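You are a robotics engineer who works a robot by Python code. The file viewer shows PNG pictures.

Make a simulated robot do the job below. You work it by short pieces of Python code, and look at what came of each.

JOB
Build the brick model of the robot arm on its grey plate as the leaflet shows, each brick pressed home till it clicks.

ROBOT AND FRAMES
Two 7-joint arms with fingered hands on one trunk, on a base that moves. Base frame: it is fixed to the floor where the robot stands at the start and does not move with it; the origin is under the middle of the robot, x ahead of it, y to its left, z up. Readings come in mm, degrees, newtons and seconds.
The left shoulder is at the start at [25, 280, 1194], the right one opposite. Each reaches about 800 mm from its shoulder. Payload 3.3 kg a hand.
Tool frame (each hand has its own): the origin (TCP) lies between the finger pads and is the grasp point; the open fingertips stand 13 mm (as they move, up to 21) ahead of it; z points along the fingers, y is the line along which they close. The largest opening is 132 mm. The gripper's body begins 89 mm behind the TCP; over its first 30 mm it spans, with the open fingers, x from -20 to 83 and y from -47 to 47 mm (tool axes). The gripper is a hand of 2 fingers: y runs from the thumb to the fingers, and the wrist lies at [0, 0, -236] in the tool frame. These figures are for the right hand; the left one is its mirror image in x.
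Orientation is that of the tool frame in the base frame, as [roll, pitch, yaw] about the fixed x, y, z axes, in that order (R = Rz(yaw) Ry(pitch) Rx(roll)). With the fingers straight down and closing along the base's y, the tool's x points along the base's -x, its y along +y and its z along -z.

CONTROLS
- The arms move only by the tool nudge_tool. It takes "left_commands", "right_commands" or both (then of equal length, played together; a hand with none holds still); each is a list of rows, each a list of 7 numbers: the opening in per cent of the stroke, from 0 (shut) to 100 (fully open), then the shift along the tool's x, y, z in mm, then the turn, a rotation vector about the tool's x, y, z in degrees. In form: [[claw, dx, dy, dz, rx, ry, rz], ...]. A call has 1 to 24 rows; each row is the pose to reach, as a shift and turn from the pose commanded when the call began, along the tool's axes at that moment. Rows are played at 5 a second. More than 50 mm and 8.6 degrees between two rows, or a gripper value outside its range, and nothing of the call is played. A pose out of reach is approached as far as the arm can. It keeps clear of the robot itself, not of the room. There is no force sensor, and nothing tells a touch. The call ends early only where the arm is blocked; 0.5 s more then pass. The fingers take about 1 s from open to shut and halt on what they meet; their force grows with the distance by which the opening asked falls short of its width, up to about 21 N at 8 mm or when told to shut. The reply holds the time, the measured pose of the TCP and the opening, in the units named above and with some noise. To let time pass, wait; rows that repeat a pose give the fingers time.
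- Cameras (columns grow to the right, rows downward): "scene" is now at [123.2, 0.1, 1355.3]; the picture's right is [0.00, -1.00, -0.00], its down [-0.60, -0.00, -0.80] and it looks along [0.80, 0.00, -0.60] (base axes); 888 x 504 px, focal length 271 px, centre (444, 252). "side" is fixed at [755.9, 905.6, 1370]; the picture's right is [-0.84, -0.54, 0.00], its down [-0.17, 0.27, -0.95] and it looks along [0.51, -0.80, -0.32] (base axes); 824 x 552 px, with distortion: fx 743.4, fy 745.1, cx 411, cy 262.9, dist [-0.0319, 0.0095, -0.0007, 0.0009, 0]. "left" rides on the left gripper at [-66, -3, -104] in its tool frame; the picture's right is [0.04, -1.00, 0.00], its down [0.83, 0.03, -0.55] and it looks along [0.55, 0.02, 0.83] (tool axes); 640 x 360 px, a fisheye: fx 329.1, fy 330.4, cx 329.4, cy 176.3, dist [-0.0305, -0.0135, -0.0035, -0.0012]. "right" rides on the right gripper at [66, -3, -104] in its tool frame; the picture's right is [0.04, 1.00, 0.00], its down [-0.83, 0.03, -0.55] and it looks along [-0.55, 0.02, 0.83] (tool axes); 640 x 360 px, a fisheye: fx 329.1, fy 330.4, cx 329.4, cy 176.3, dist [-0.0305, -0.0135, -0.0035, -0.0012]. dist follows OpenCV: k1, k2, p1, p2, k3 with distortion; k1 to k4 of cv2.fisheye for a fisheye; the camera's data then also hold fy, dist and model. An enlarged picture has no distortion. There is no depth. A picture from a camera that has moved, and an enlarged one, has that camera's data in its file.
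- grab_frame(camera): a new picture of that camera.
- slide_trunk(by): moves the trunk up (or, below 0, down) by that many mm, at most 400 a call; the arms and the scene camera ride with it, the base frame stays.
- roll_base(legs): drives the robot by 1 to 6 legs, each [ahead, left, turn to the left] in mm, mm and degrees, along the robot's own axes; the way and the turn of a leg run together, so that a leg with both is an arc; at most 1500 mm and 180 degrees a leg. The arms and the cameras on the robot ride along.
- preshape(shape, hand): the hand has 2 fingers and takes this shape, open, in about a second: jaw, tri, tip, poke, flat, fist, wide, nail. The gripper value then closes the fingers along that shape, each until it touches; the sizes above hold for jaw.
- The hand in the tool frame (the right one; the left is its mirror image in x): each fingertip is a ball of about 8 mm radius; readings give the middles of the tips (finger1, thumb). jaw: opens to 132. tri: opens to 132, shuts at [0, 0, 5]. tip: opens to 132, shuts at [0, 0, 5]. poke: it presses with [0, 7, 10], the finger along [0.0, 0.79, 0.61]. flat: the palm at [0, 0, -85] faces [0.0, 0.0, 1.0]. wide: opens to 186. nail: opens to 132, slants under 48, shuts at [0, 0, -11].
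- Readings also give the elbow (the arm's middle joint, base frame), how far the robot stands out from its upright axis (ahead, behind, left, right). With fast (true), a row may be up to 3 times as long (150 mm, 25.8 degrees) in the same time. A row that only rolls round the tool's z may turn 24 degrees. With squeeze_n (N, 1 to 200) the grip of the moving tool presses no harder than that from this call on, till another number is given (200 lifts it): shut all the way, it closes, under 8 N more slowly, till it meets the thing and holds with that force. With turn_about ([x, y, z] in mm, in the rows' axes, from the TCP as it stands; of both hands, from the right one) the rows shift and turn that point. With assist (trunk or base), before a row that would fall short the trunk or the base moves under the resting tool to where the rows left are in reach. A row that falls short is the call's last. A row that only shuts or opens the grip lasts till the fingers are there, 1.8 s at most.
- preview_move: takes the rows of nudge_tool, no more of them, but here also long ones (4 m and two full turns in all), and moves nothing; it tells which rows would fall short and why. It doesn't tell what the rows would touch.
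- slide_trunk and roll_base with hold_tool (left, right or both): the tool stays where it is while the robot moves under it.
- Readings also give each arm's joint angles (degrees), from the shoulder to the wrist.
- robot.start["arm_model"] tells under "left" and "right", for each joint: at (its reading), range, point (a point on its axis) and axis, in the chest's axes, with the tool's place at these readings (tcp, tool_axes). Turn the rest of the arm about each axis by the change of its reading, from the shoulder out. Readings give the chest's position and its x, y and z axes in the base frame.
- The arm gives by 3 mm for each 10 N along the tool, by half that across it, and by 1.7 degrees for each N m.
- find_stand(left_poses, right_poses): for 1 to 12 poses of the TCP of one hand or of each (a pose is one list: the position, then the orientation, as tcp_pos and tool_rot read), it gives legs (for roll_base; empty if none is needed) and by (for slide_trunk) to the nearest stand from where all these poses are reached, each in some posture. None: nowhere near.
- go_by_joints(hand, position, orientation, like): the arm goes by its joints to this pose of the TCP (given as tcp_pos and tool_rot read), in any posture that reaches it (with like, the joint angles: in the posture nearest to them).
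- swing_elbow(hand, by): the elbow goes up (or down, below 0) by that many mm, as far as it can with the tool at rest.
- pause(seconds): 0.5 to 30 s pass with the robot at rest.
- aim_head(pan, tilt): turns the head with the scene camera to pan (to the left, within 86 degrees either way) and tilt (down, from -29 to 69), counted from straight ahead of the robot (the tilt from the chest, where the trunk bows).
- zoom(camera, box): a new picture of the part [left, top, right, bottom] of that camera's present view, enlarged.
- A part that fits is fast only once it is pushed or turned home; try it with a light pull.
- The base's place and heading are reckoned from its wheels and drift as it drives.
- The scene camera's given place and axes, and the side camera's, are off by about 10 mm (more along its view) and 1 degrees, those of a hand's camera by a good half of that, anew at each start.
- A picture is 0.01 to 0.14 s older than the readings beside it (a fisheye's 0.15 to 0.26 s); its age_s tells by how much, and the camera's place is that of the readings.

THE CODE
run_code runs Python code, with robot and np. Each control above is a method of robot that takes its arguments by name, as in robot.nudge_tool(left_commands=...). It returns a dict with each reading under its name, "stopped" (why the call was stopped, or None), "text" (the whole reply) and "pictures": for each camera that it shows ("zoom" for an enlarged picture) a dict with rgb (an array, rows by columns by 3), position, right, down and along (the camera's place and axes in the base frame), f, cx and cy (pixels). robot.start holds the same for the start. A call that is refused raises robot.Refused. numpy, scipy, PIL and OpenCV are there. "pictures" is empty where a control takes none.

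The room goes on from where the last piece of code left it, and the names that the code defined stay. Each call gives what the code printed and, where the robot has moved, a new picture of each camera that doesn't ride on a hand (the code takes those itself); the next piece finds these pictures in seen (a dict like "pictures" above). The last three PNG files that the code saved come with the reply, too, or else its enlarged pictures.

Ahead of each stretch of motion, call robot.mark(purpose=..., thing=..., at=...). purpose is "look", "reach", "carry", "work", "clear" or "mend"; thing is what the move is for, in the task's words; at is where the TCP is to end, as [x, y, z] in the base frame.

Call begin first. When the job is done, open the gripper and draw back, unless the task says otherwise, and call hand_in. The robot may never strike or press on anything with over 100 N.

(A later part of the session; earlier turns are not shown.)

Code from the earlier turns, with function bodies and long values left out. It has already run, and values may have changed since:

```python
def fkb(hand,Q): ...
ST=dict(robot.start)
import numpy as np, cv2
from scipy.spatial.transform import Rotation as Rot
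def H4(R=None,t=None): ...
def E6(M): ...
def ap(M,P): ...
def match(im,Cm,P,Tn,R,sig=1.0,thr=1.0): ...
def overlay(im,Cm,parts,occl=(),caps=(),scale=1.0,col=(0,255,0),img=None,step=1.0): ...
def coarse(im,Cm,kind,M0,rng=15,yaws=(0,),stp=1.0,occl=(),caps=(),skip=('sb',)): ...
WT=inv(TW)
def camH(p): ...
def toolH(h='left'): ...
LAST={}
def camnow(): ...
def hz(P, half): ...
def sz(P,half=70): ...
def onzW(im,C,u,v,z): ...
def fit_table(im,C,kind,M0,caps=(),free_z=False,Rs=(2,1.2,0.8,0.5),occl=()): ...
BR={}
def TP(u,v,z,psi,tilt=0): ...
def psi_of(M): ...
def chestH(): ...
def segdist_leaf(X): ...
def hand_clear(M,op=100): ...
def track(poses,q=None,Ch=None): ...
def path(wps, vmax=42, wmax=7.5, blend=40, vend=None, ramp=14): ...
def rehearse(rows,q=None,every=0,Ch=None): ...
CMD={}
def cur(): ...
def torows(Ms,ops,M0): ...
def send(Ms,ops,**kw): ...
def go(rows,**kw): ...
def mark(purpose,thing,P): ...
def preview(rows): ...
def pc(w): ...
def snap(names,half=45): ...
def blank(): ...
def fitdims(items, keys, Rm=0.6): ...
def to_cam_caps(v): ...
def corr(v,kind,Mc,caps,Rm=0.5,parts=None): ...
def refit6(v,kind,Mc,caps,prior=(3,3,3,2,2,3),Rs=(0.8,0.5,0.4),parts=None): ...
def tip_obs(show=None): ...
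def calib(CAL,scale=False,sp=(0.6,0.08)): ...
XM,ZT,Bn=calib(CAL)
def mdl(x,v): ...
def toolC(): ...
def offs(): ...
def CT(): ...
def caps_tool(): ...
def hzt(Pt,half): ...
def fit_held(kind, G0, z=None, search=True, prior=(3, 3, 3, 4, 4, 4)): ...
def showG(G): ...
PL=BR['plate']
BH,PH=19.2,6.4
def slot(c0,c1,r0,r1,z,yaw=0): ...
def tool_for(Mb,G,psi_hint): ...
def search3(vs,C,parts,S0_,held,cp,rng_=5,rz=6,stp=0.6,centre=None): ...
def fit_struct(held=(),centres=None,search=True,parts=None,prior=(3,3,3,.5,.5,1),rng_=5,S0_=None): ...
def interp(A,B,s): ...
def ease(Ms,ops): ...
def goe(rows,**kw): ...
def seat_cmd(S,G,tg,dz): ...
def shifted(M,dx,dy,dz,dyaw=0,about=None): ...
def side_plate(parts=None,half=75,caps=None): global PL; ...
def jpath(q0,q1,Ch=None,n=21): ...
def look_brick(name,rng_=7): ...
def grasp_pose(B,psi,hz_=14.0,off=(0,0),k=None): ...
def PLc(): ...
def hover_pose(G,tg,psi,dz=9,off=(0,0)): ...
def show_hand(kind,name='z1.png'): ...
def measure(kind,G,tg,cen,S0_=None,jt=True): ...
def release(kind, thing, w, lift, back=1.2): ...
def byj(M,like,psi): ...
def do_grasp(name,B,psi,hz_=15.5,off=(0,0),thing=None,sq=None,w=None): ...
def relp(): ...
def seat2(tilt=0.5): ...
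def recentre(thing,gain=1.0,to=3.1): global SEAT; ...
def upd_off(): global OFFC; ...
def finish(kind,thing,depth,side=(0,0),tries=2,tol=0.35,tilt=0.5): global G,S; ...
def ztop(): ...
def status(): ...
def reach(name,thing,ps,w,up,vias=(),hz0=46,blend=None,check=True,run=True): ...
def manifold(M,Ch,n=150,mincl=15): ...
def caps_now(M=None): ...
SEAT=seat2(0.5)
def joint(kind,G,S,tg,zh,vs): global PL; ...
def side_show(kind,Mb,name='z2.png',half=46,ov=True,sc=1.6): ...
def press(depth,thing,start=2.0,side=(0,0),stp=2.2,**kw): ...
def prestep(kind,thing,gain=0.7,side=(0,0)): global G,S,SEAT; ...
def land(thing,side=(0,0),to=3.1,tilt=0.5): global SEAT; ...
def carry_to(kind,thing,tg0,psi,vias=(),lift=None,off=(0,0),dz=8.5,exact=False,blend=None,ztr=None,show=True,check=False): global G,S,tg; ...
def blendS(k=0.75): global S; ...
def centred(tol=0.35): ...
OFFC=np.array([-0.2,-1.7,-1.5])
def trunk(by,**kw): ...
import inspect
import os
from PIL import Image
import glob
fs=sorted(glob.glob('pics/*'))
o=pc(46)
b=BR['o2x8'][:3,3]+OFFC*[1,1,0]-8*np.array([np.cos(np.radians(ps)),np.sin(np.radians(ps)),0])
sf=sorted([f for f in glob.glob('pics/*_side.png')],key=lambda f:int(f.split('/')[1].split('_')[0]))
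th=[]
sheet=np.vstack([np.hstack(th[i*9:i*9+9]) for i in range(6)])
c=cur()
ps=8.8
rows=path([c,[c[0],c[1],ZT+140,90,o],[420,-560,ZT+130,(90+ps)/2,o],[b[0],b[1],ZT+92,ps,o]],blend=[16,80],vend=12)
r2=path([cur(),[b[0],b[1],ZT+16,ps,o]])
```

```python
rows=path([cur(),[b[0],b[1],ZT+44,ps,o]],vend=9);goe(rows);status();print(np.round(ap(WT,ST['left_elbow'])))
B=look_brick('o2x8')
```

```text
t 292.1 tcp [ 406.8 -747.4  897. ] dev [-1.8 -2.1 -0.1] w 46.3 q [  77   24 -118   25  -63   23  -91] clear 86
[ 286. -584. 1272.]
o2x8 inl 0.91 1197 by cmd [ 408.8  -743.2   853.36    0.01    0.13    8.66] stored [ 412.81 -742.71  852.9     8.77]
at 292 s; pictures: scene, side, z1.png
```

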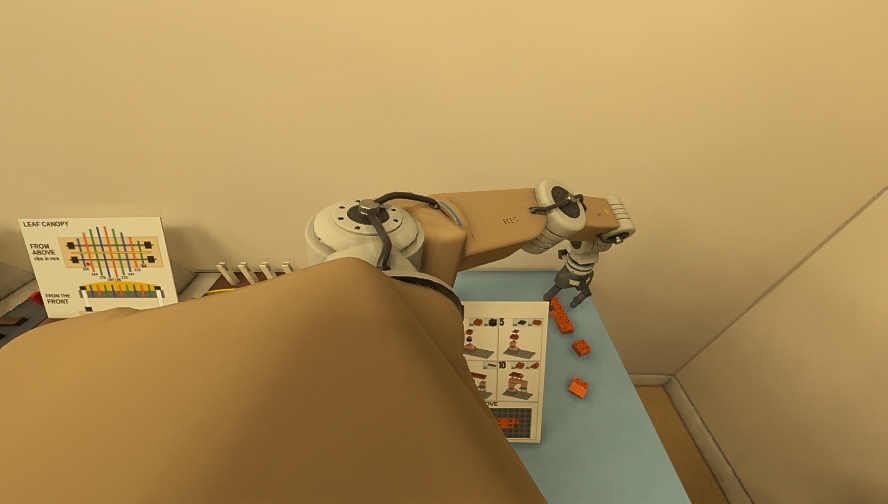

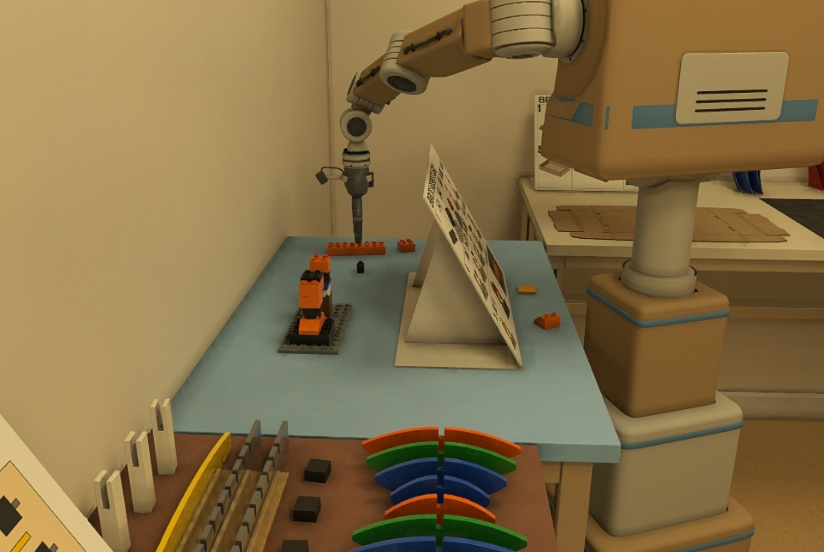

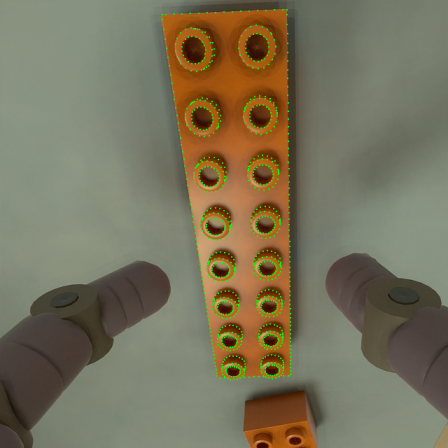

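```python
G=do_grasp('o2x8',B,8.8,hz_=14.5,off=(-8,0),thing='orange 2x8 brick');print(np.round(ap(WT,ST['left_elbow'])))
tg0=slot(2,9,2,3,PH+5*BH+PH)
hv,tg=hover_pose(G,tg0,90,dz=9);print(hv,E6(tg))
c=cur()
w=[c,[c[0],c[1],ZT+100,c[3],0],[420,-560,ZT+165,60,0],[hv[0],hv[1]-60,ZT+165,hv[3],0],[hv[0],hv[1],ZT+162,hv[3],0],hv]
rows=path(w,blend=[40,80,30,12],vend=4.5);rehearse(rows,every=1);preview(rows)
```

```text
t 294.7 tcp [ 402.8 -745.6  872.6] dev [-1.7 -1.5  0.3] w 26.4 q [  74   21 -124   20  -58   29  -88] clear 61
held pos [-8.12 -0.43 19.4 ] tilt [ 0.97  0.53 -0.08] 0.91 1105
[ 271. -588. 1250.]
[np.float64(428.4241667762023), np.float64(-341.9911353497693), np.float64(988.5994953505594), np.float64(89.98617413756278), 0] [  0.    0.  108.8   0.    0.    0. ]
rows 20 ikerr 145.1 armclear 74 handclear 116 q [ 72. 115. -95. 113. -67.  -1. -23.] elbow [ 334. -183. 1373.]
    [ 401. -744.  886.    9.] [  76.   22. -119.   23.  -62.   25.  -91.] 0 74
    [ 401. -744.  913.    9.] [  79.   27. -110.   31.  -68.   16.  -93.] 0 102
    [ 402. -734.  952.   12.] [  83.   36. -101.   45.  -75.    6.  -88.] 0 132
    [ 405. -708.  966.   19.] [ 83.  44. -95.  58. -78.   1. -77.] 0 139
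    [ 407. -682.  975.   26.] [ 82.  51. -92.  68. -81.  -2. -67.] 0 141
    [ 410. -656.  984.   33.] [ 82.  57. -90.  76. -83.  -3. -58.] 0 141
    [ 413. -630.  993.   41.] [ 84.  62. -91.  83. -83.  -2. -48.] 0 144
    [ 415. -604. 1002.   48.] [ 87.  68. -94.  90. -83.  -1. -40.] 0 145
    [ 418. -575. 1010.   55.] [ 91.  73. -98.  96. -83.  -1. -32.] 0 143
    [ 420. -544. 1015.   62.] [  96.   80. -103.  101.  -83.   -0.  -26.] 0 141
    [ 423. -509. 1017.   69.] [ 114.   86. -120.  106.  -83.   -0.  -21.] 0 139
    [ 425. -473. 1018.   76.] [ 157.   89. -146.  109.  -83.   -0.  -16.] 145 142
    [ 426. -441. 1018.   83.] [ 73. 100. -81. 112. -82.  -0. -14.] 0 135
    [ 428. -411. 1018.   88.] [ 73. 105. -83. 114. -79.   0. -13.] 0 134
    [ 428. -385. 1017.   90.] [ 72. 110. -85. 115. -77.   1. -15.] 0 134
    [ 428. -363. 1016.   90.] [ 72. 114. -86. 115. -75.   1. -18.] 0 135
    [ 428. -346. 1013.   90.] [ 72. 116. -88. 115. -73.   1. -21.] 0 135
    [ 428. -342. 1002.   90.] [ 72. 116. -92. 114. -70.   0. -22.] 0 134
    [ 428. -342.  993.   90.] [ 72. 116. -94. 113. -68.  -1. -23.] 0 133
    [ 428. -342.  989.   90.] [ 72. 115. -95. 113. -67.  -1. -23.] 0 132
preview: left hand would fall short: row 12, 13, 14, 15, 16, 17, 18, 19, 20 (row 12: joint 3, 5 at its end (1 is at the shoulder); short by 23.0 mm and 4.0 degrees; another posture of the arm reaches the last pose; with assist the robot looks for a place from which the rows are in reach)
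at 295 s; pictures: scene, side, z1.png
```

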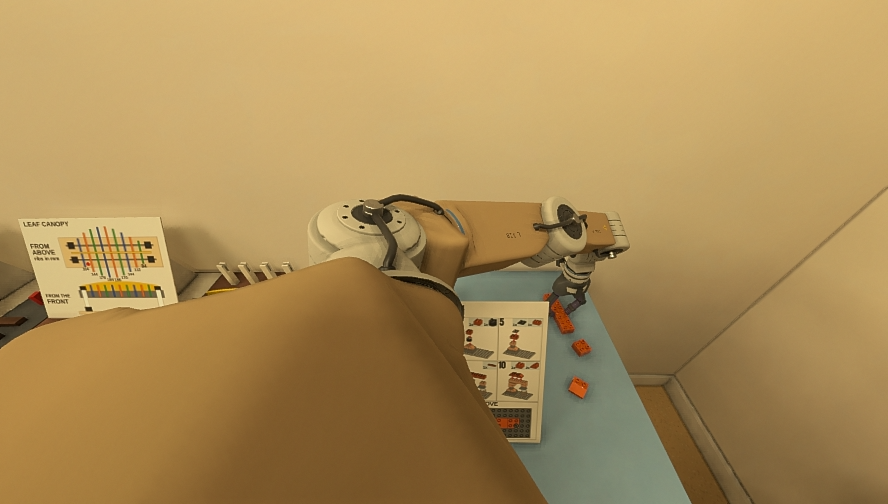

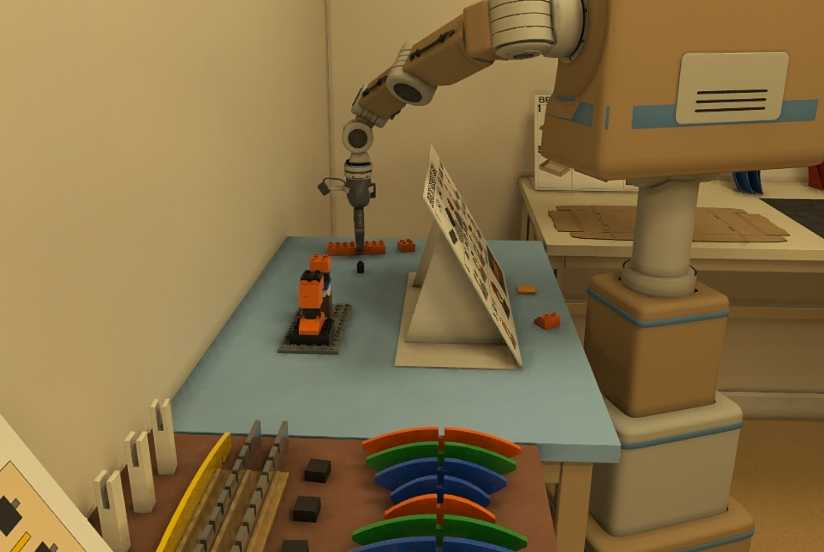

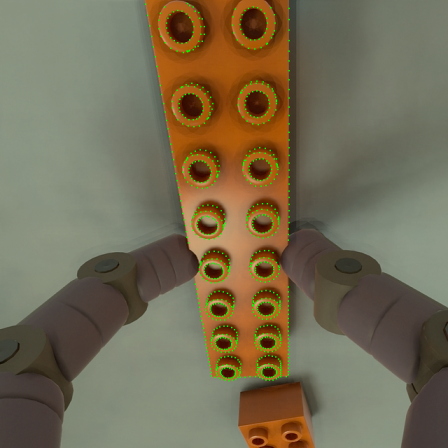

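```python
def pv(rows):
    st=max(1,int(np.ceil(len(rows)/24)));rr=list(rows[::-1][::st][::-1])
    return robot.preview_move(left_commands=torows([TP(*r[:4],r[5]) for r in rr],[r[4] for r in rr],CMD['M']))['text'].split('\nleft fingertips')[0]
opts={
'A':([c,[c[0],c[1],ZT+75,c[3],0],[420,-560,ZT+95,55,0],[hv[0],-490,ZT+146,75,0],[hv[0],hv[1],ZT+148,hv[3],0],hv],[30,60,40,8]),
'B':([c,[c[0],c[1],ZT+75,c[3],0],[470,-560,ZT+120,55,0],[470,-450,ZT+150,80,0],[hv[0],hv[1],ZT+150,hv[3],0],hv],[30,60,40,8]),
'C':([c,[c[0],c[1],ZT+75,c[3],0],[440,-580,ZT+148,50,0],[hv[0],hv[1],ZT+150,hv[3],0],hv],[30,80,8]),
'D':([c,[c[0],c[1],ZT+75,c[3],0],[490,-560,ZT+130,55,0],[495,-420,ZT+152,85,0],[hv[0],hv[1],ZT+152,hv[3],0],hv],[30,60,50,8]),
}
for k,(w,bl) in opts.items():
    rows=path(w,blend=bl,vend=4.5);print(k);rehearse(rows);print('   ',pv(rows)[:200])
blank()
```

```text
A
rows 19 ikerr 0.0 armclear 74 handclear 117 q [ 69. 115. -93. 113. -65.  -1. -22.] elbow [ 335. -186. 1378.]
    every row is in reach
B
rows 19 ikerr 0.0 armclear 74 handclear 89 q [ 74. 115. -96. 113. -68.  -1. -23.] elbow [ 333. -182. 1370.]
    every row is in reach
C
rows 18 ikerr 0.0 armclear 74 handclear 113 q [ 78. 116. -97. 112. -71.  -2. -24.] elbow [ 332. -180. 1361.]
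    every row is in reach
D
rows 19 ikerr 0.0 armclear 69 handclear 69 q [ 76. 116. -97. 113. -70.  -2. -23.] elbow [ 333. -181. 1365.]
    every row is in reach
at 295 s; pictures: scene, side
```

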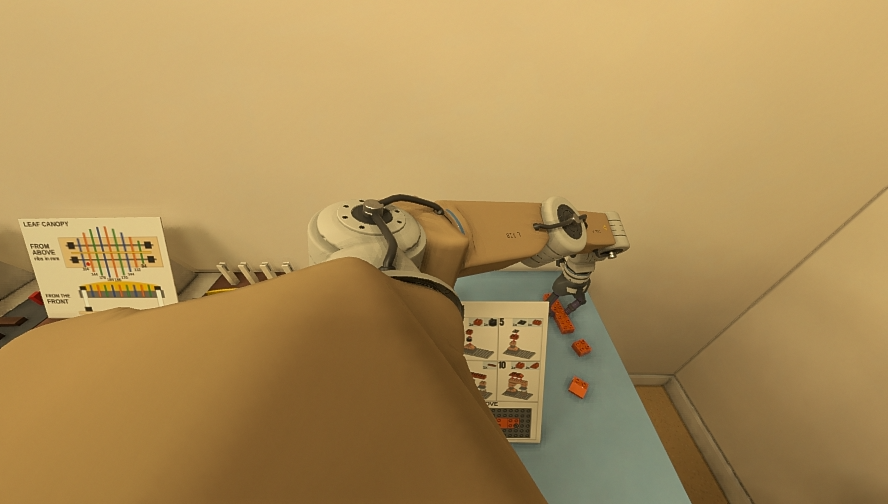

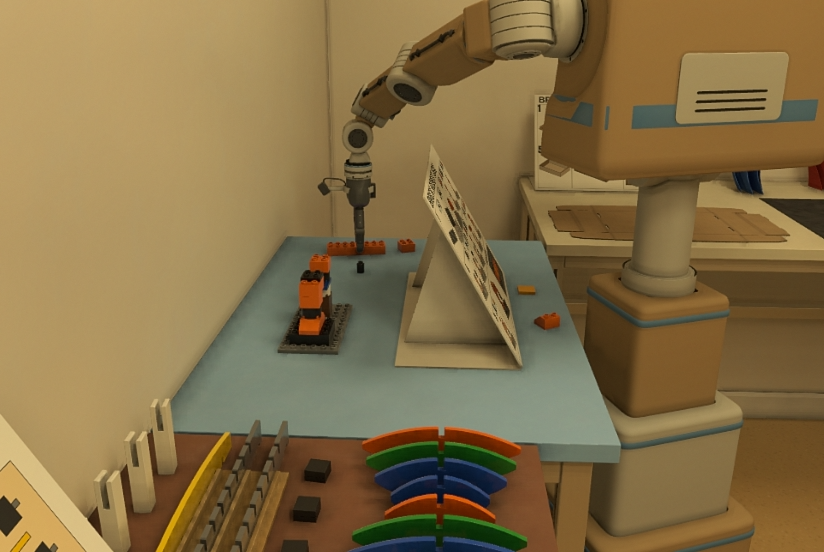

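```python
side_plate(caps=())
cen=[([45,0,60],60),([-70,0,8],60),([0,0,8],60)]
hv,tg=hover_pose(G,tg0,90,dz=9.5)
w=[c,[c[0],c[1],ZT+75,c[3],0],[465,-570,ZT+128,55,0],[465,-460,ZT+153,82,0],[hv[0],hv[1],ZT+153,hv[3],0],hv]
rows=path(w,blend=[30,60,40,8],vend=4.5);rehearse(rows);t=pv(rows);print(t)
if t.startswith('every'):
    mark('carry','orange 2x8 brick',hv);goe(rows);status();G,S=measure('2x8',G,tg,cen);show_hand('2x8');side_show('2x8',tg,half=75)
```

```text
plate moved [0.08 0.3  0.09] inl 0.84 now [ 429.14 -331.87  852.9     0.      0.     90.16]
rows 20 ikerr 0.0 armclear 73 handclear 94 q [ 74. 116. -96. 113. -69.  -1. -23.] elbow [ 333. -182. 1368.]
every row is in reach
t 299.4 tcp [ 428.5 -340.4  989.5] dev [-1.3  0.  -0.4] w 26.4 q [ 67 116 -92 114 -65   0 -22] clear 133
held pos [-8.12 -0.53 19.67] tilt [ 0.82  0.76 -0.12] 0.93 1103 | struct 0.9 1546 by cmd [ 429.29 -334.57  851.08    0.1     0.32   90.19] hand-only rel [0.34 0.45 9.55]
  JOINT rel xyz [ 0.09 -0.13  8.64] tilt/yaw [-0.4   0.58  0.  ] inl 0.88 dPL [ 0.06 -0.07 -0.04  0.04] los 1.00
at 299 s; pictures: scene, side, z1.png, z2.png
```

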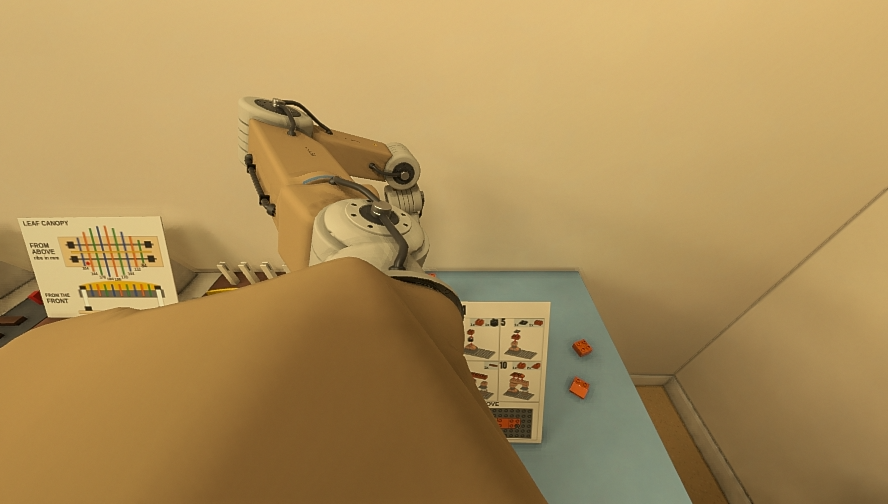

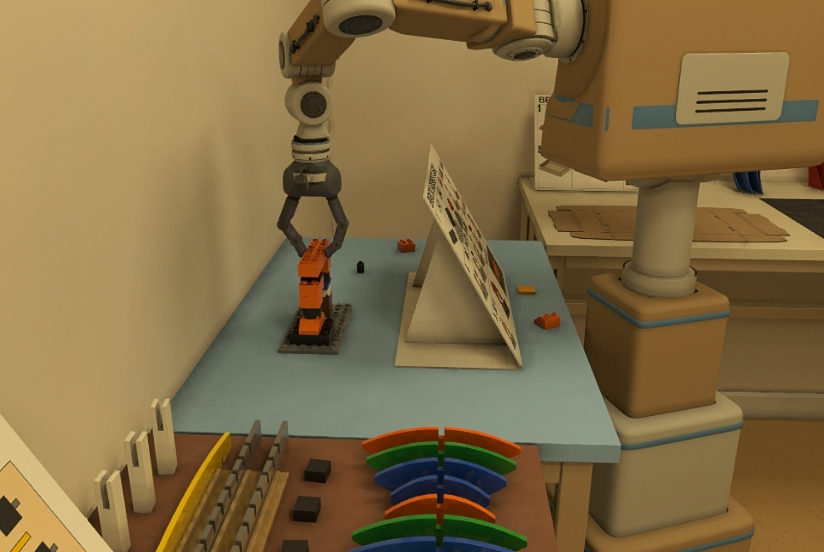

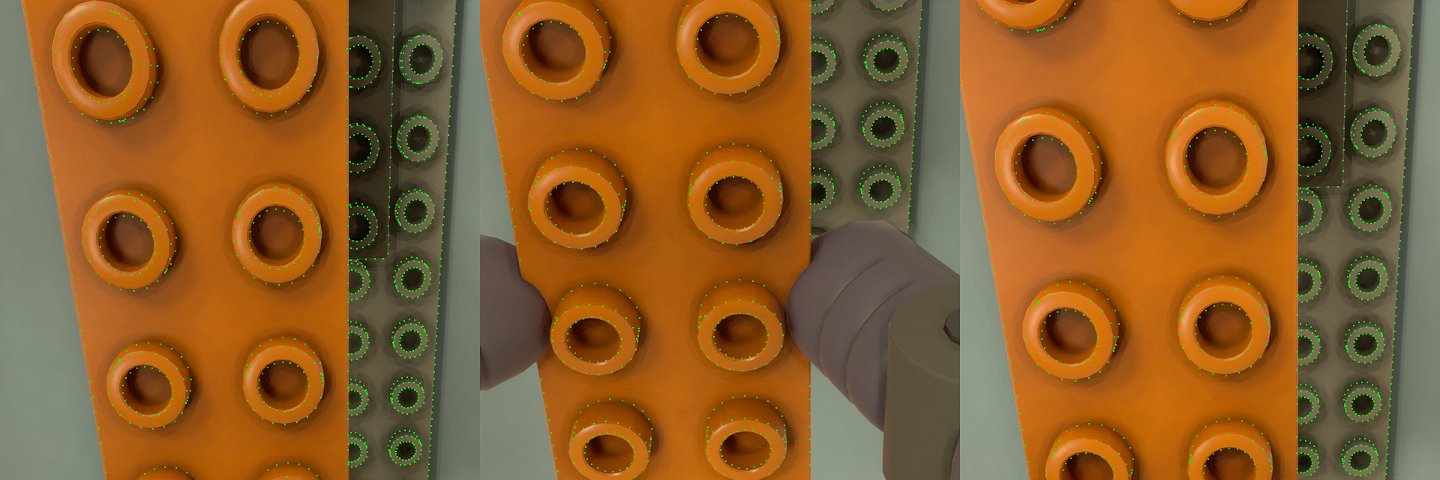

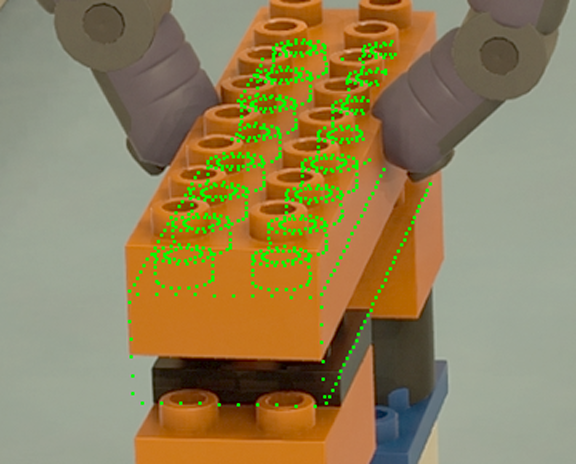

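```python
blendS(0.5)
land('orange 2x8 brick',tilt=0.8);G,S=measure('2x8',G,tg,cen);side_show('2x8',tg,half=60);print(centred())
```

```text
prior - seen [0.17 0.51]
t 300.9 tcp [ 428.5 -341.6  985. ] dev [-0.1  0.2 -1.5] w 26.4 q [ 67 115 -93 113 -64   0 -22] clear 132
held pos [-8.06 -0.5  19.67] tilt [ 0.74  0.93 -0.14] 0.92 1104 | struct 0.91 1514 by cmd [ 428.36 -334.09  851.27    0.29    0.31   90.1 ] hand-only rel [-0.03 -0.09  3.82]
  JOINT rel xyz [-0.11 -0.18  3.98] tilt/yaw [-0.31  0.17  0.16] inl 0.89 dPL [ 0.04  0.72 -0.12  0.04] los -0.07
True
at 301 s; pictures: scene, side, z2.png
```

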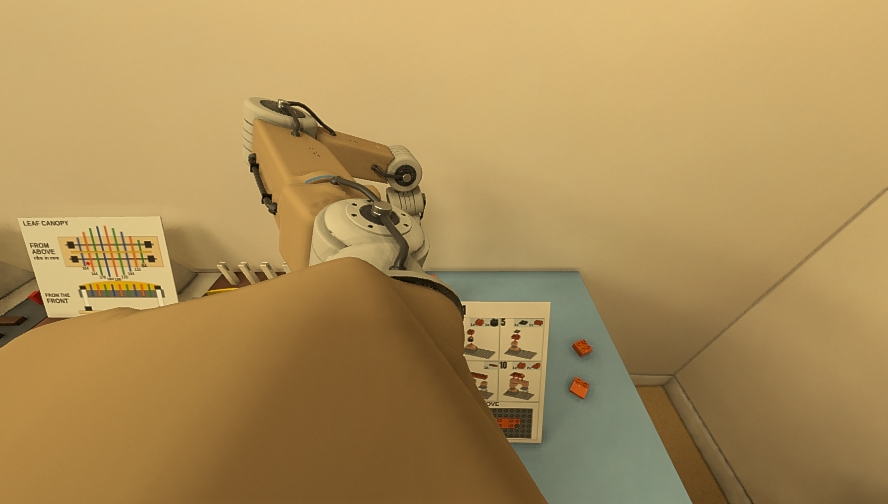

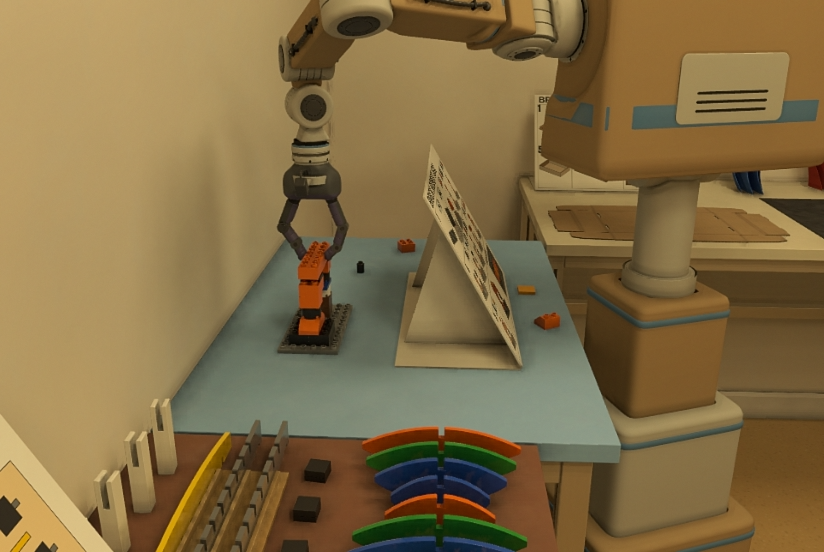

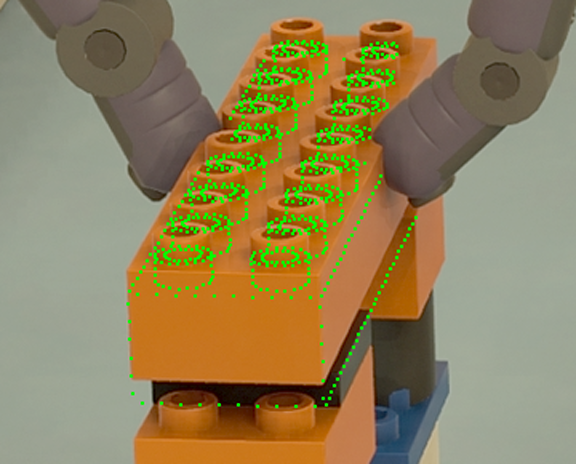

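```python
press(8,'orange 2x8 brick');G,S=measure('2x8',G,tg,cen);side_show('2x8',tg,half=60,ov=False);side_show('2x8',tg,name='z3.png',half=60)
```

```text
t 302.9 tcp [ 429.5 -341.9  979.6] dev [ 0.1 -0.8 -7.2] w 28.6 q [ 67 114 -94 112 -63  -1 -22] clear 134
held pos [-8.5  -0.52 17.26] tilt [-0.38 -0.68  0.05] 0.94 1107 | struct 0.91 1402 by cmd [ 428.18 -333.54  844.79    0.51    0.3    90.02] hand-only rel [-0.12  0.13  1.62]
  JOINT rel xyz [-0.09 -0.05  1.69] tilt/yaw [ 0.54 -1.39  0.03] inl 0.9 dPL [ 0.16 -0.12  0.05  0.1 ] los -0.03
at 303 s; pictures: scene, side, z2.png, z3.png
```

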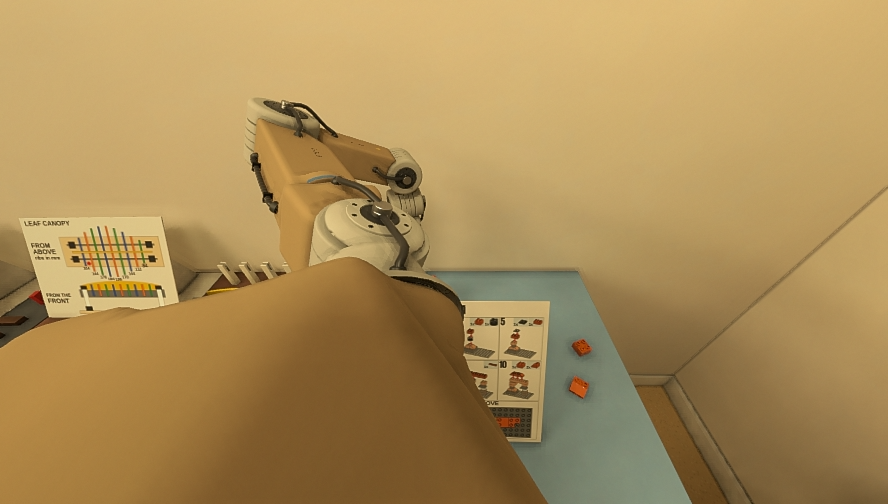

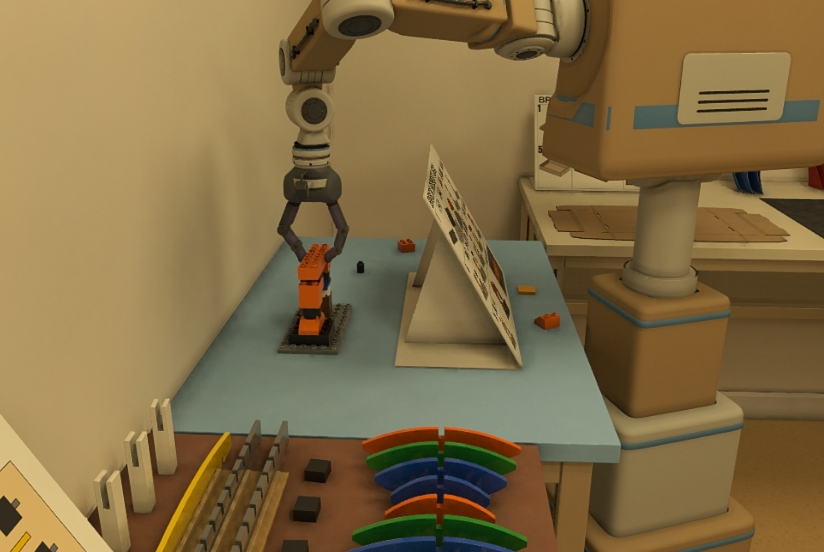

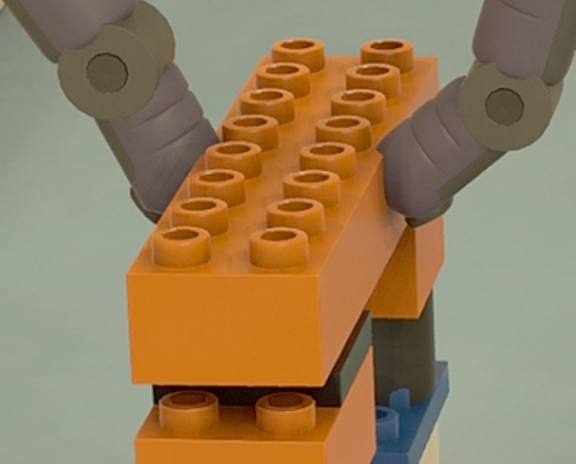

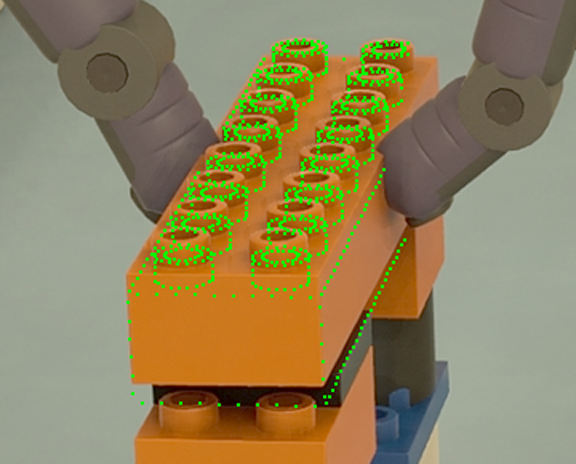

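```python
def pitched(M,deg):
    # turn about the plate's y through the fingertips; + lowers the +x (left) end
    c=ap(M,[0,0,5]);ax=PL[:3,1]
    return H4(None,c)@H4(Rot.from_rotvec(np.radians(deg)*ax).as_matrix())@H4(None,-c)@M
print(ap(pitched(SEAT,1)@G,[60,0,0])-ap(SEAT@G,[60,0,0]), ap(SEAT@G,[60,0,0]))
Ms=[pitched(shifted(SEAT,0,0,-d),p) for d,p in((9.3,0.5),(10.5,1.0))]
mark('work','orange 2x8 brick',Ms[-1][:3,3]);send(*ease(Ms,[0,0]));status()
G,S=measure('2x8',G,tg,cen);side_show('2x8',tg,half=60,ov=False);side_show('2x8',tg,name='z3.png',half=60)
```

```text
[ 0.  -0.2 -1.2] [ 428.94 -273.1   964.38]
t 304.0 tcp [ 429.2 -340.1  978.4] dev [-1.5 -0.5 -8.5] w 29.3 q [ 67 115 -96 112 -61   0 -24] clear 133
held pos [-8.49 -0.47 16.91] tilt [-0.13 -0.2   0.18] 0.94 1109 | struct 0.91 1635 by cmd [ 427.79 -333.89  844.31    0.73    0.22   89.95] hand-only rel [ 0.18  0.18 -0.2 ]
  JOINT rel xyz [0.35 0.03 0.22] tilt/yaw [ 0.1   0.03 -0.04] inl 0.9 dPL [ 0.01 -0.    0.01  0.06] los -0.44
at 304 s; pictures: scene, side, z2.png, z3.png
```

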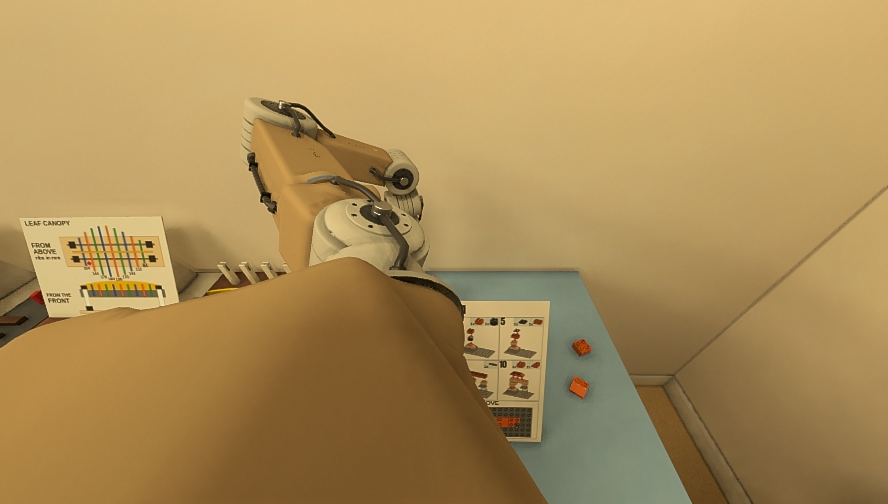

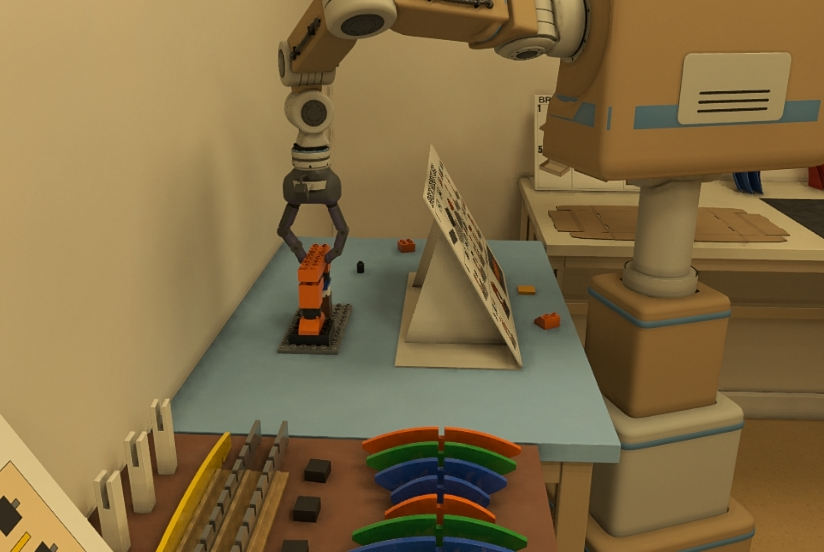

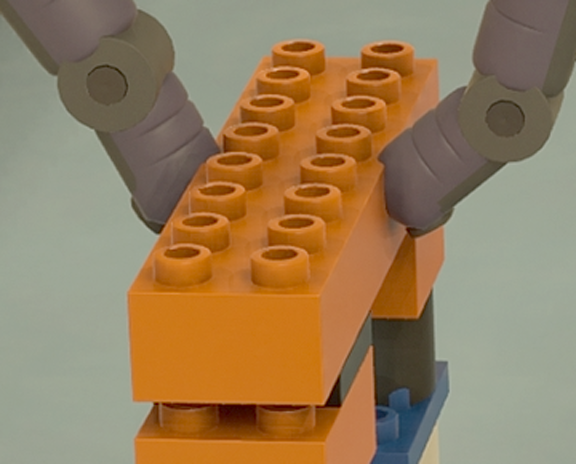

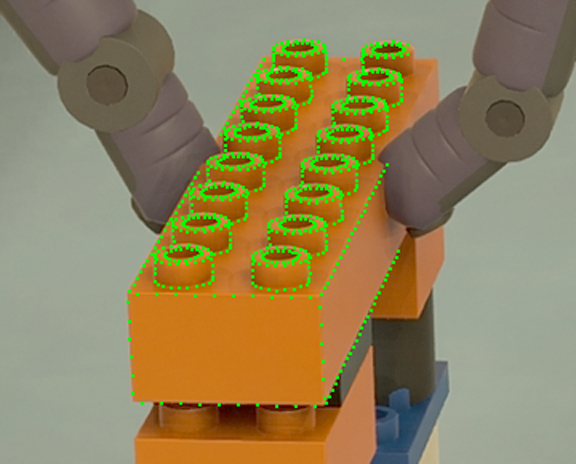

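```python
o=pc(46);M0=shifted(SEAT,0,0,-2.4);c=[*M0[:3,3],90,o];ps=144.8
b=BR['slopeD'][:3,3]+OFFC*[1,1,0]
wD=lambda c:[c,[c[0],c[1],ZT+156,90,o],[432,-470,ZT+152,100,o],[400,-690,ZT+95,125,o],[b[0],b[1],ZT+74,ps,o],[b[0],b[1],ZT+46,ps,o]]
rows=path(wD(c),blend=[12,50,90,22],vend=10);q=rehearse(rows,every=2);r2=path([rows[-1],[b[0],b[1],ZT+16,ps,o]]);rehearse(r2,q);print(pv(np.vstack([rows,r2])))
Q,E,cl=manifold(TP(b[0],b[1],ZT+17,ps),chestH(),n=300,mincl=-100)
ix=np.argsort(E[:,0])
for i in ix[::max(1,len(ix)//14)]: print(ps,np.round(Q[i]),np.round(E[i]),round(cl[i]))
blank()
```

```text
rows 17 ikerr 0.0 armclear 53 handclear 37 q [ 68.  28. -86.  77. -79. -17.  82.] elbow [ 297. -561. 1247.]
    [ 429. -342.  992.   90.] [ 67. 115. -92. 113. -65.   0. -22.] 0 134
    [ 430. -397. 1007.   94.] [ 67. 106. -83. 113. -74.   0.  -9.] 0 132
    [ 429. -478. 1001.  101.] [ 68.  91. -78. 106. -80.  -2.   6.] 0 130
    [ 419. -557.  982.  110.] [ 70.  75. -78.  95. -83.  -6.  19.] 0 136
    [ 405. -634.  962.  119.] [ 72.  59. -81.  79. -83.  -8.  27.] 0 122
    [ 354. -693.  945.  129.] [ 72.  46. -81.  72. -82. -10.  43.] 0 92
    [ 277. -716.  935.  137.] [ 71.  39. -82.  79. -83. -13.  66.] 0 66
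    [ 212. -730.  925.  144.] [ 71.  30. -85.  81. -83. -16.  83.] 0 72
    [ 204. -732.  899.  145.] [ 68.  28. -86.  77. -79. -17.  82.] 0 53
rows 3 ikerr 0.0 armclear 32 handclear 59 q [ 65.  27. -88.  72. -74. -18.  78.] elbow [ 289. -560. 1232.]
every row is in reach
144.8 [  21.   -6.   13.   81.  -47. -104.  -19.] [ 124. -492. 1084.] -24
144.8 [  24.   -7.   18.   76.  -63. -106.   -7.] [ 125. -506. 1091.] -30
144.8 [  27.   -8.   23.   72.  -76. -107.    3.] [ 128. -518. 1098.] -31
144.8 [  28.   -8.   24.   70.  -80. -108.    6.] [ 129. -521. 1100.] -31
144.8 [  17.   -0.   -8.   85.    9. -103.  -56.] [ 138. -472. 1076.] 0
144.8 [  19.    1.  -14.   84.   26. -103.  -67.] [ 145. -475. 1078.] 5
144.8 [  20.    2.  -19.   82.   39. -104.  -76.] [ 150. -480. 1081.] 5
144.8 [  27.    4.  -30.   73.   73. -107. -101.] [ 162. -506. 1096.] 3
144.8 [  28.    4.  -32.   71.   79. -108. -106.] [ 163. -511. 1100.] 3
144.8 [  91.   16. -143.   82.  -38.    7.  105.] [ 260. -611. 1329.] 72
144.8 [  88.   19. -135.   81.  -45.    4.  100.] [ 271. -602. 1315.] 69
144.8 [  82.   23. -122.   79.  -54.   -1.   93.] [ 283. -589. 1293.] 63
144.8 [ 61.  26. -78.  71. -79. -23.  74.] [ 286. -554. 1218.] 23
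144.8 [ 63.  27. -84.  72. -76. -20.  76.] [ 288. -558. 1226.] 28
144.8 [ 67.  27. -91.  73. -73. -16.  79.] [ 290. -563. 1238.] 36
144.8 [ 70.  27. -96.  74. -70. -13.  81.] [ 291. -567. 1248.] 42
at 304 s; pictures: scene, side
```

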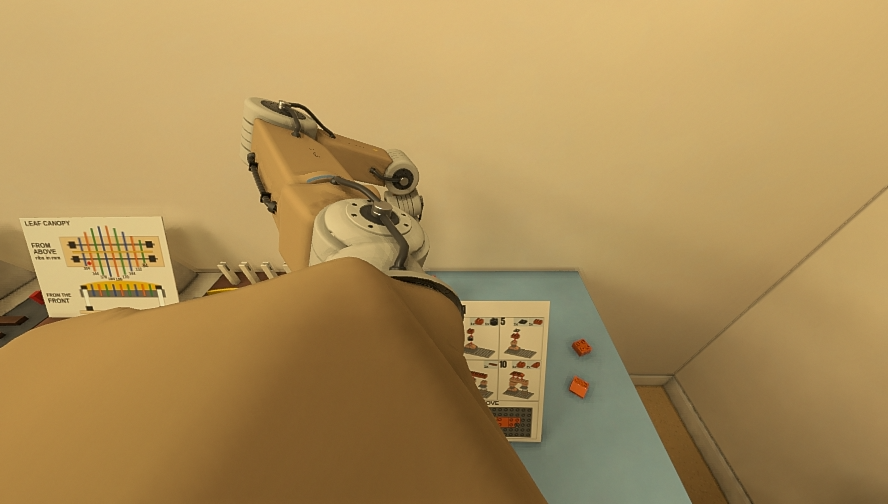

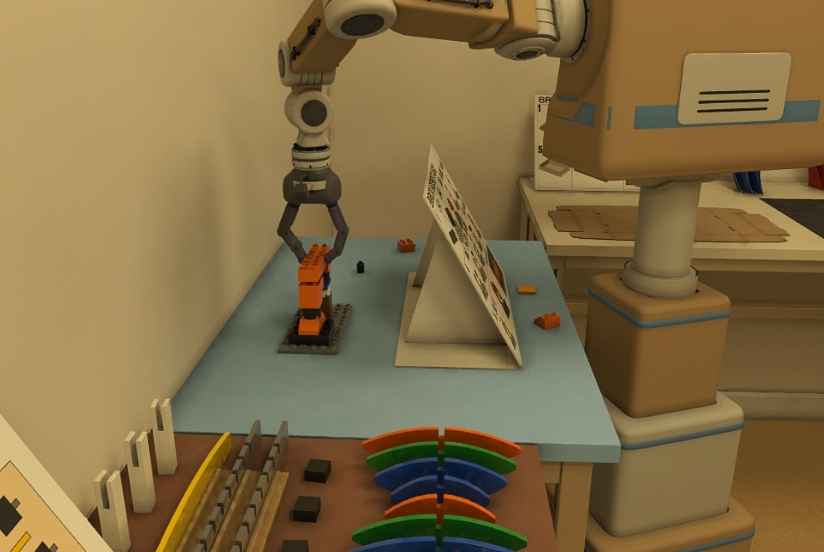

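```python
release('2x8','orange 2x8 brick',46,30,back=2.4)
c=cur()
rows=path([c,[c[0],c[1],ZT+156,90,o],[432,-470,ZT+152,100,o],[405,-725,ZT+95,125,o],[b[0],b[1],ZT+76,ps,o],[b[0],b[1],ZT+46,ps,o]],blend=[12,50,100,22],vend=10)
q=rehearse(rows);t=pv(rows);print(t)
if t.startswith('every'):
    mark('reach','orange slope brick',[b[0],b[1],ZT+20]);goe(rows);status();print(np.round(ap(WT,ST['left_elbow'])));B=look_brick('slopeD')
    rehearse(path([cur(),[b[0],b[1],ZT+16,ps,o]]))
```

```text
rows 18 ikerr 0.0 armclear 53 handclear 49 q [ 69.  28. -87.  78. -79. -17.  82.] elbow [ 299. -562. 1247.]
every row is in reach
t 309.6 tcp [ 202.9 -731.9  899.5] dev [-1.2  1.  -0.6] w 45.9 q [  78   29 -103   84  -70   -9   90] clear 71
[ 306. -572. 1280.]
slopeD inl 0.87 300 by cmd [ 201.93 -730.1   851.19    0.3     0.28  144.9 ] stored [ 204.67 -730.08  852.9   144.77]
rows 3 ikerr 0.0 armclear 48 handclear 59 q [  74.   26. -105.   77.  -65.   -9.   85.] elbow [ 293. -575. 1261.]
at 310 s; pictures: scene, side, z1.png
```

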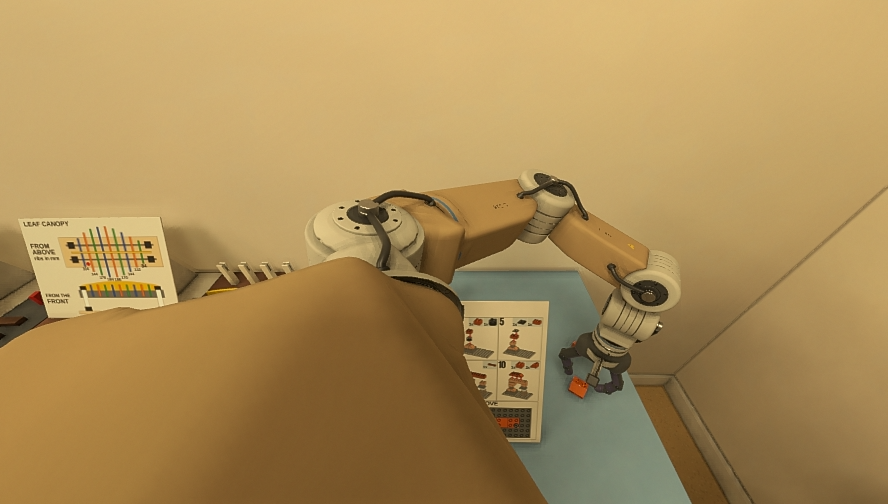

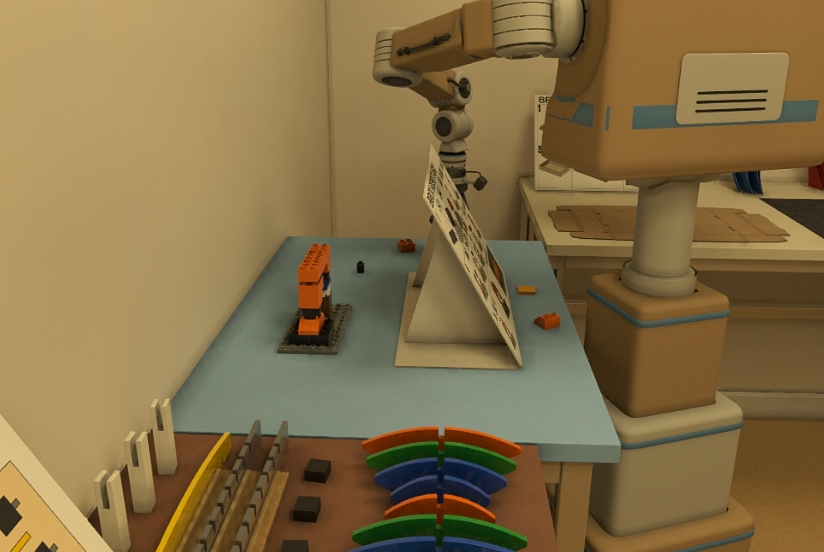

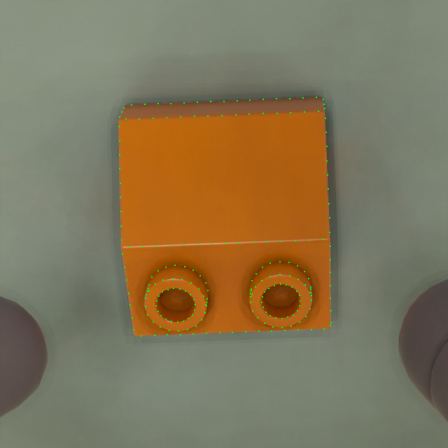

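```python
G=do_grasp('slopeD',B,144.8,hz_=13.5,off=(-1.6,0),thing='orange slope brick');print(np.round(ap(WT,ST['left_elbow'])))
side_plate(caps=())
z=sz(ap(PL,[0,0,105]),62);Image.fromarray(z['rgb']).save('z2.png')
tg0=slot(2,3,2,3,PH+6*BH+PH,0)
hv,tg=hover_pose(G,tg0,90,dz=9);print(hv,np.allclose(tg,tg0))
c=cur()
for k,(w,bl) in {'A':([c,[c[0],c[1],ZT+75,c[3],0],[415,-725,ZT+90,125,0],[475,-480,ZT+135,100,0],[465,-370,ZT+172,92,0],[hv[0],hv[1],ZT+172,hv[3],0],hv],[25,100,60,40,8]),
 'B':([c,[c[0],c[1],ZT+75,c[3],0],[415,-725,ZT+90,125,0],[490,-450,ZT+140,100,0],[490,-320,ZT+172,92,0],[hv[0],hv[1],ZT+172,hv[3],0],hv],[25,100,60,40,8])}.items():
    rows=path(w,blend=bl,vend=4.5);print(k);rehearse(rows);print('   ',pv(rows)[:250])
```

```text
t 312.2 tcp [ 203.2 -730.   870.8] dev [-0.6 -0.7 -1.1] w 26.4 q [  74   27 -104   79  -66  -10   87] clear 49
held pos [-1.39 -0.24 16.55] tilt [0.15 0.21 0.02] 0.79 267
[ 294. -571. 1260.]
plate moved [0.16 0.49 0.03] inl 0.83 now [ 429.57 -330.86  852.9     0.      0.     90.1 ]
[np.float64(429.0450828346831), np.float64(-285.94565193950393), np.float64(1004.9507182924892), np.float64(90.12303293378888), 0] True
A
rows 23 ikerr 0.0 armclear 57 handclear 49 q [ 83. 125. -97. 111. -76.  -1. -35.] elbow [ 297. -144. 1360.]
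    every row is in reach
B
rows 23 ikerr 0.0 armclear 58 handclear 50 q [ 86. 125. -98. 110. -79.  -2. -35.] elbow [ 296. -142. 1350.]
    every row is in reach
at 312 s; pictures: scene, side, z1.png, z2.png
```

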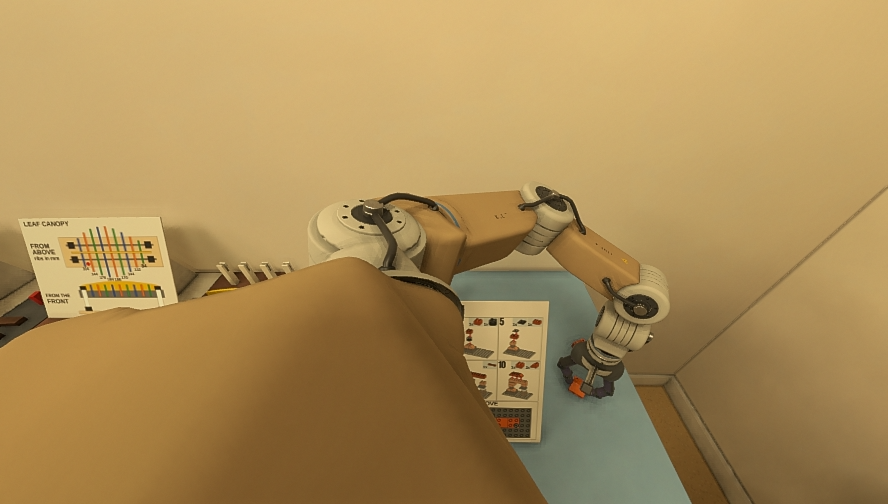

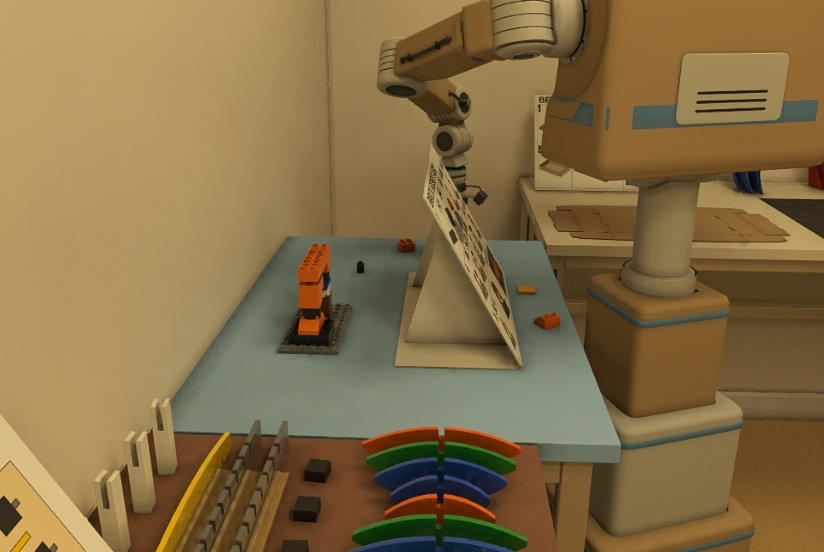

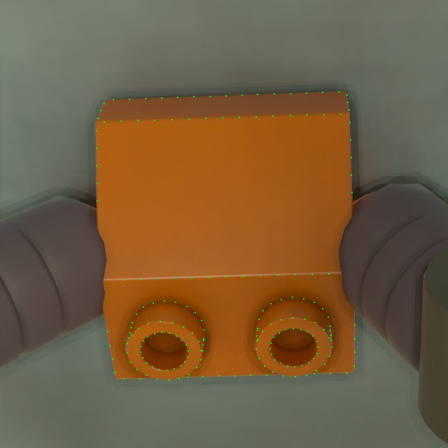

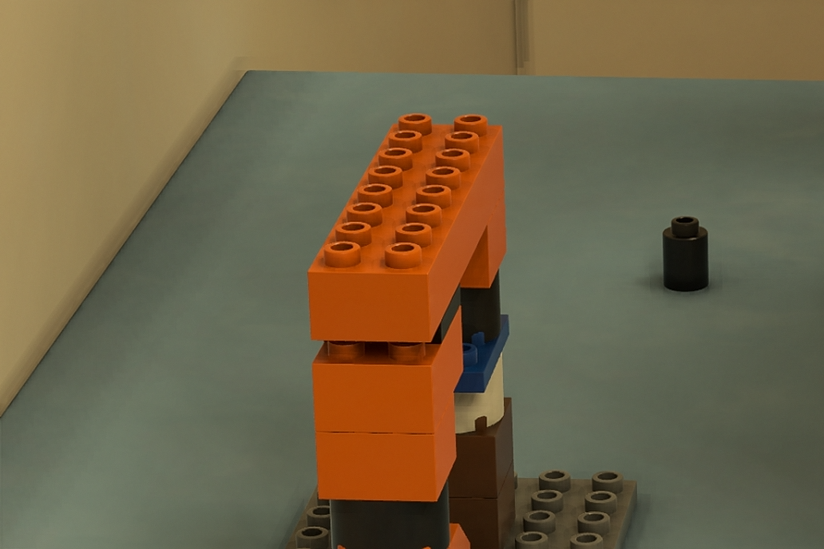

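```python
cen=[([35,0,128],45),([40,0,8],70)]
w=[c,[c[0],c[1],ZT+75,c[3],0],[415,-725,ZT+90,125,0],[478,-480,ZT+148,100,0],[468,-375,ZT+174,92,0],[hv[0],hv[1],ZT+173,hv[3],0],hv]
rows=path(w,blend=[25,100,60,40,8],vend=4.5);rehearse(rows);t=pv(rows);print(t)
if t.startswith('every'):
    mark('carry','orange slope brick',hv);goe(rows);status();G,S=measure('slope',G,tg,cen);show_hand('slope');side_show('slope',tg,half=50)
```

```text
rows 23 ikerr 0.0 armclear 57 handclear 49 q [ 78. 125. -96. 111. -72.   1. -34.] elbow [ 299. -147. 1373.]
every row is in reach
t 318.4 tcp [ 430.1 -286.3 1004.7] dev [ 0.3 -1.   0.3] w 26.0 q [ 63 125 -93 113 -60   4 -31] clear 139
held pos [-1.32 -0.48 16.53] tilt [ 0.53  0.59 -0.24] 0.76 268 | struct 0.89 3001 by cmd [ 429.08 -333.25  852.27    0.26    0.07   90.  ] hand-only rel [0.47 0.17 8.21]
  JOINT rel xyz [0.41 0.25 8.11] tilt/yaw [-0.65  0.38  0.32] inl 0.86 dPL [ 0.14 -0.28 -0.04  0.16] los 0.06
at 318 s; pictures: scene, side, z1.png, z2.png
```

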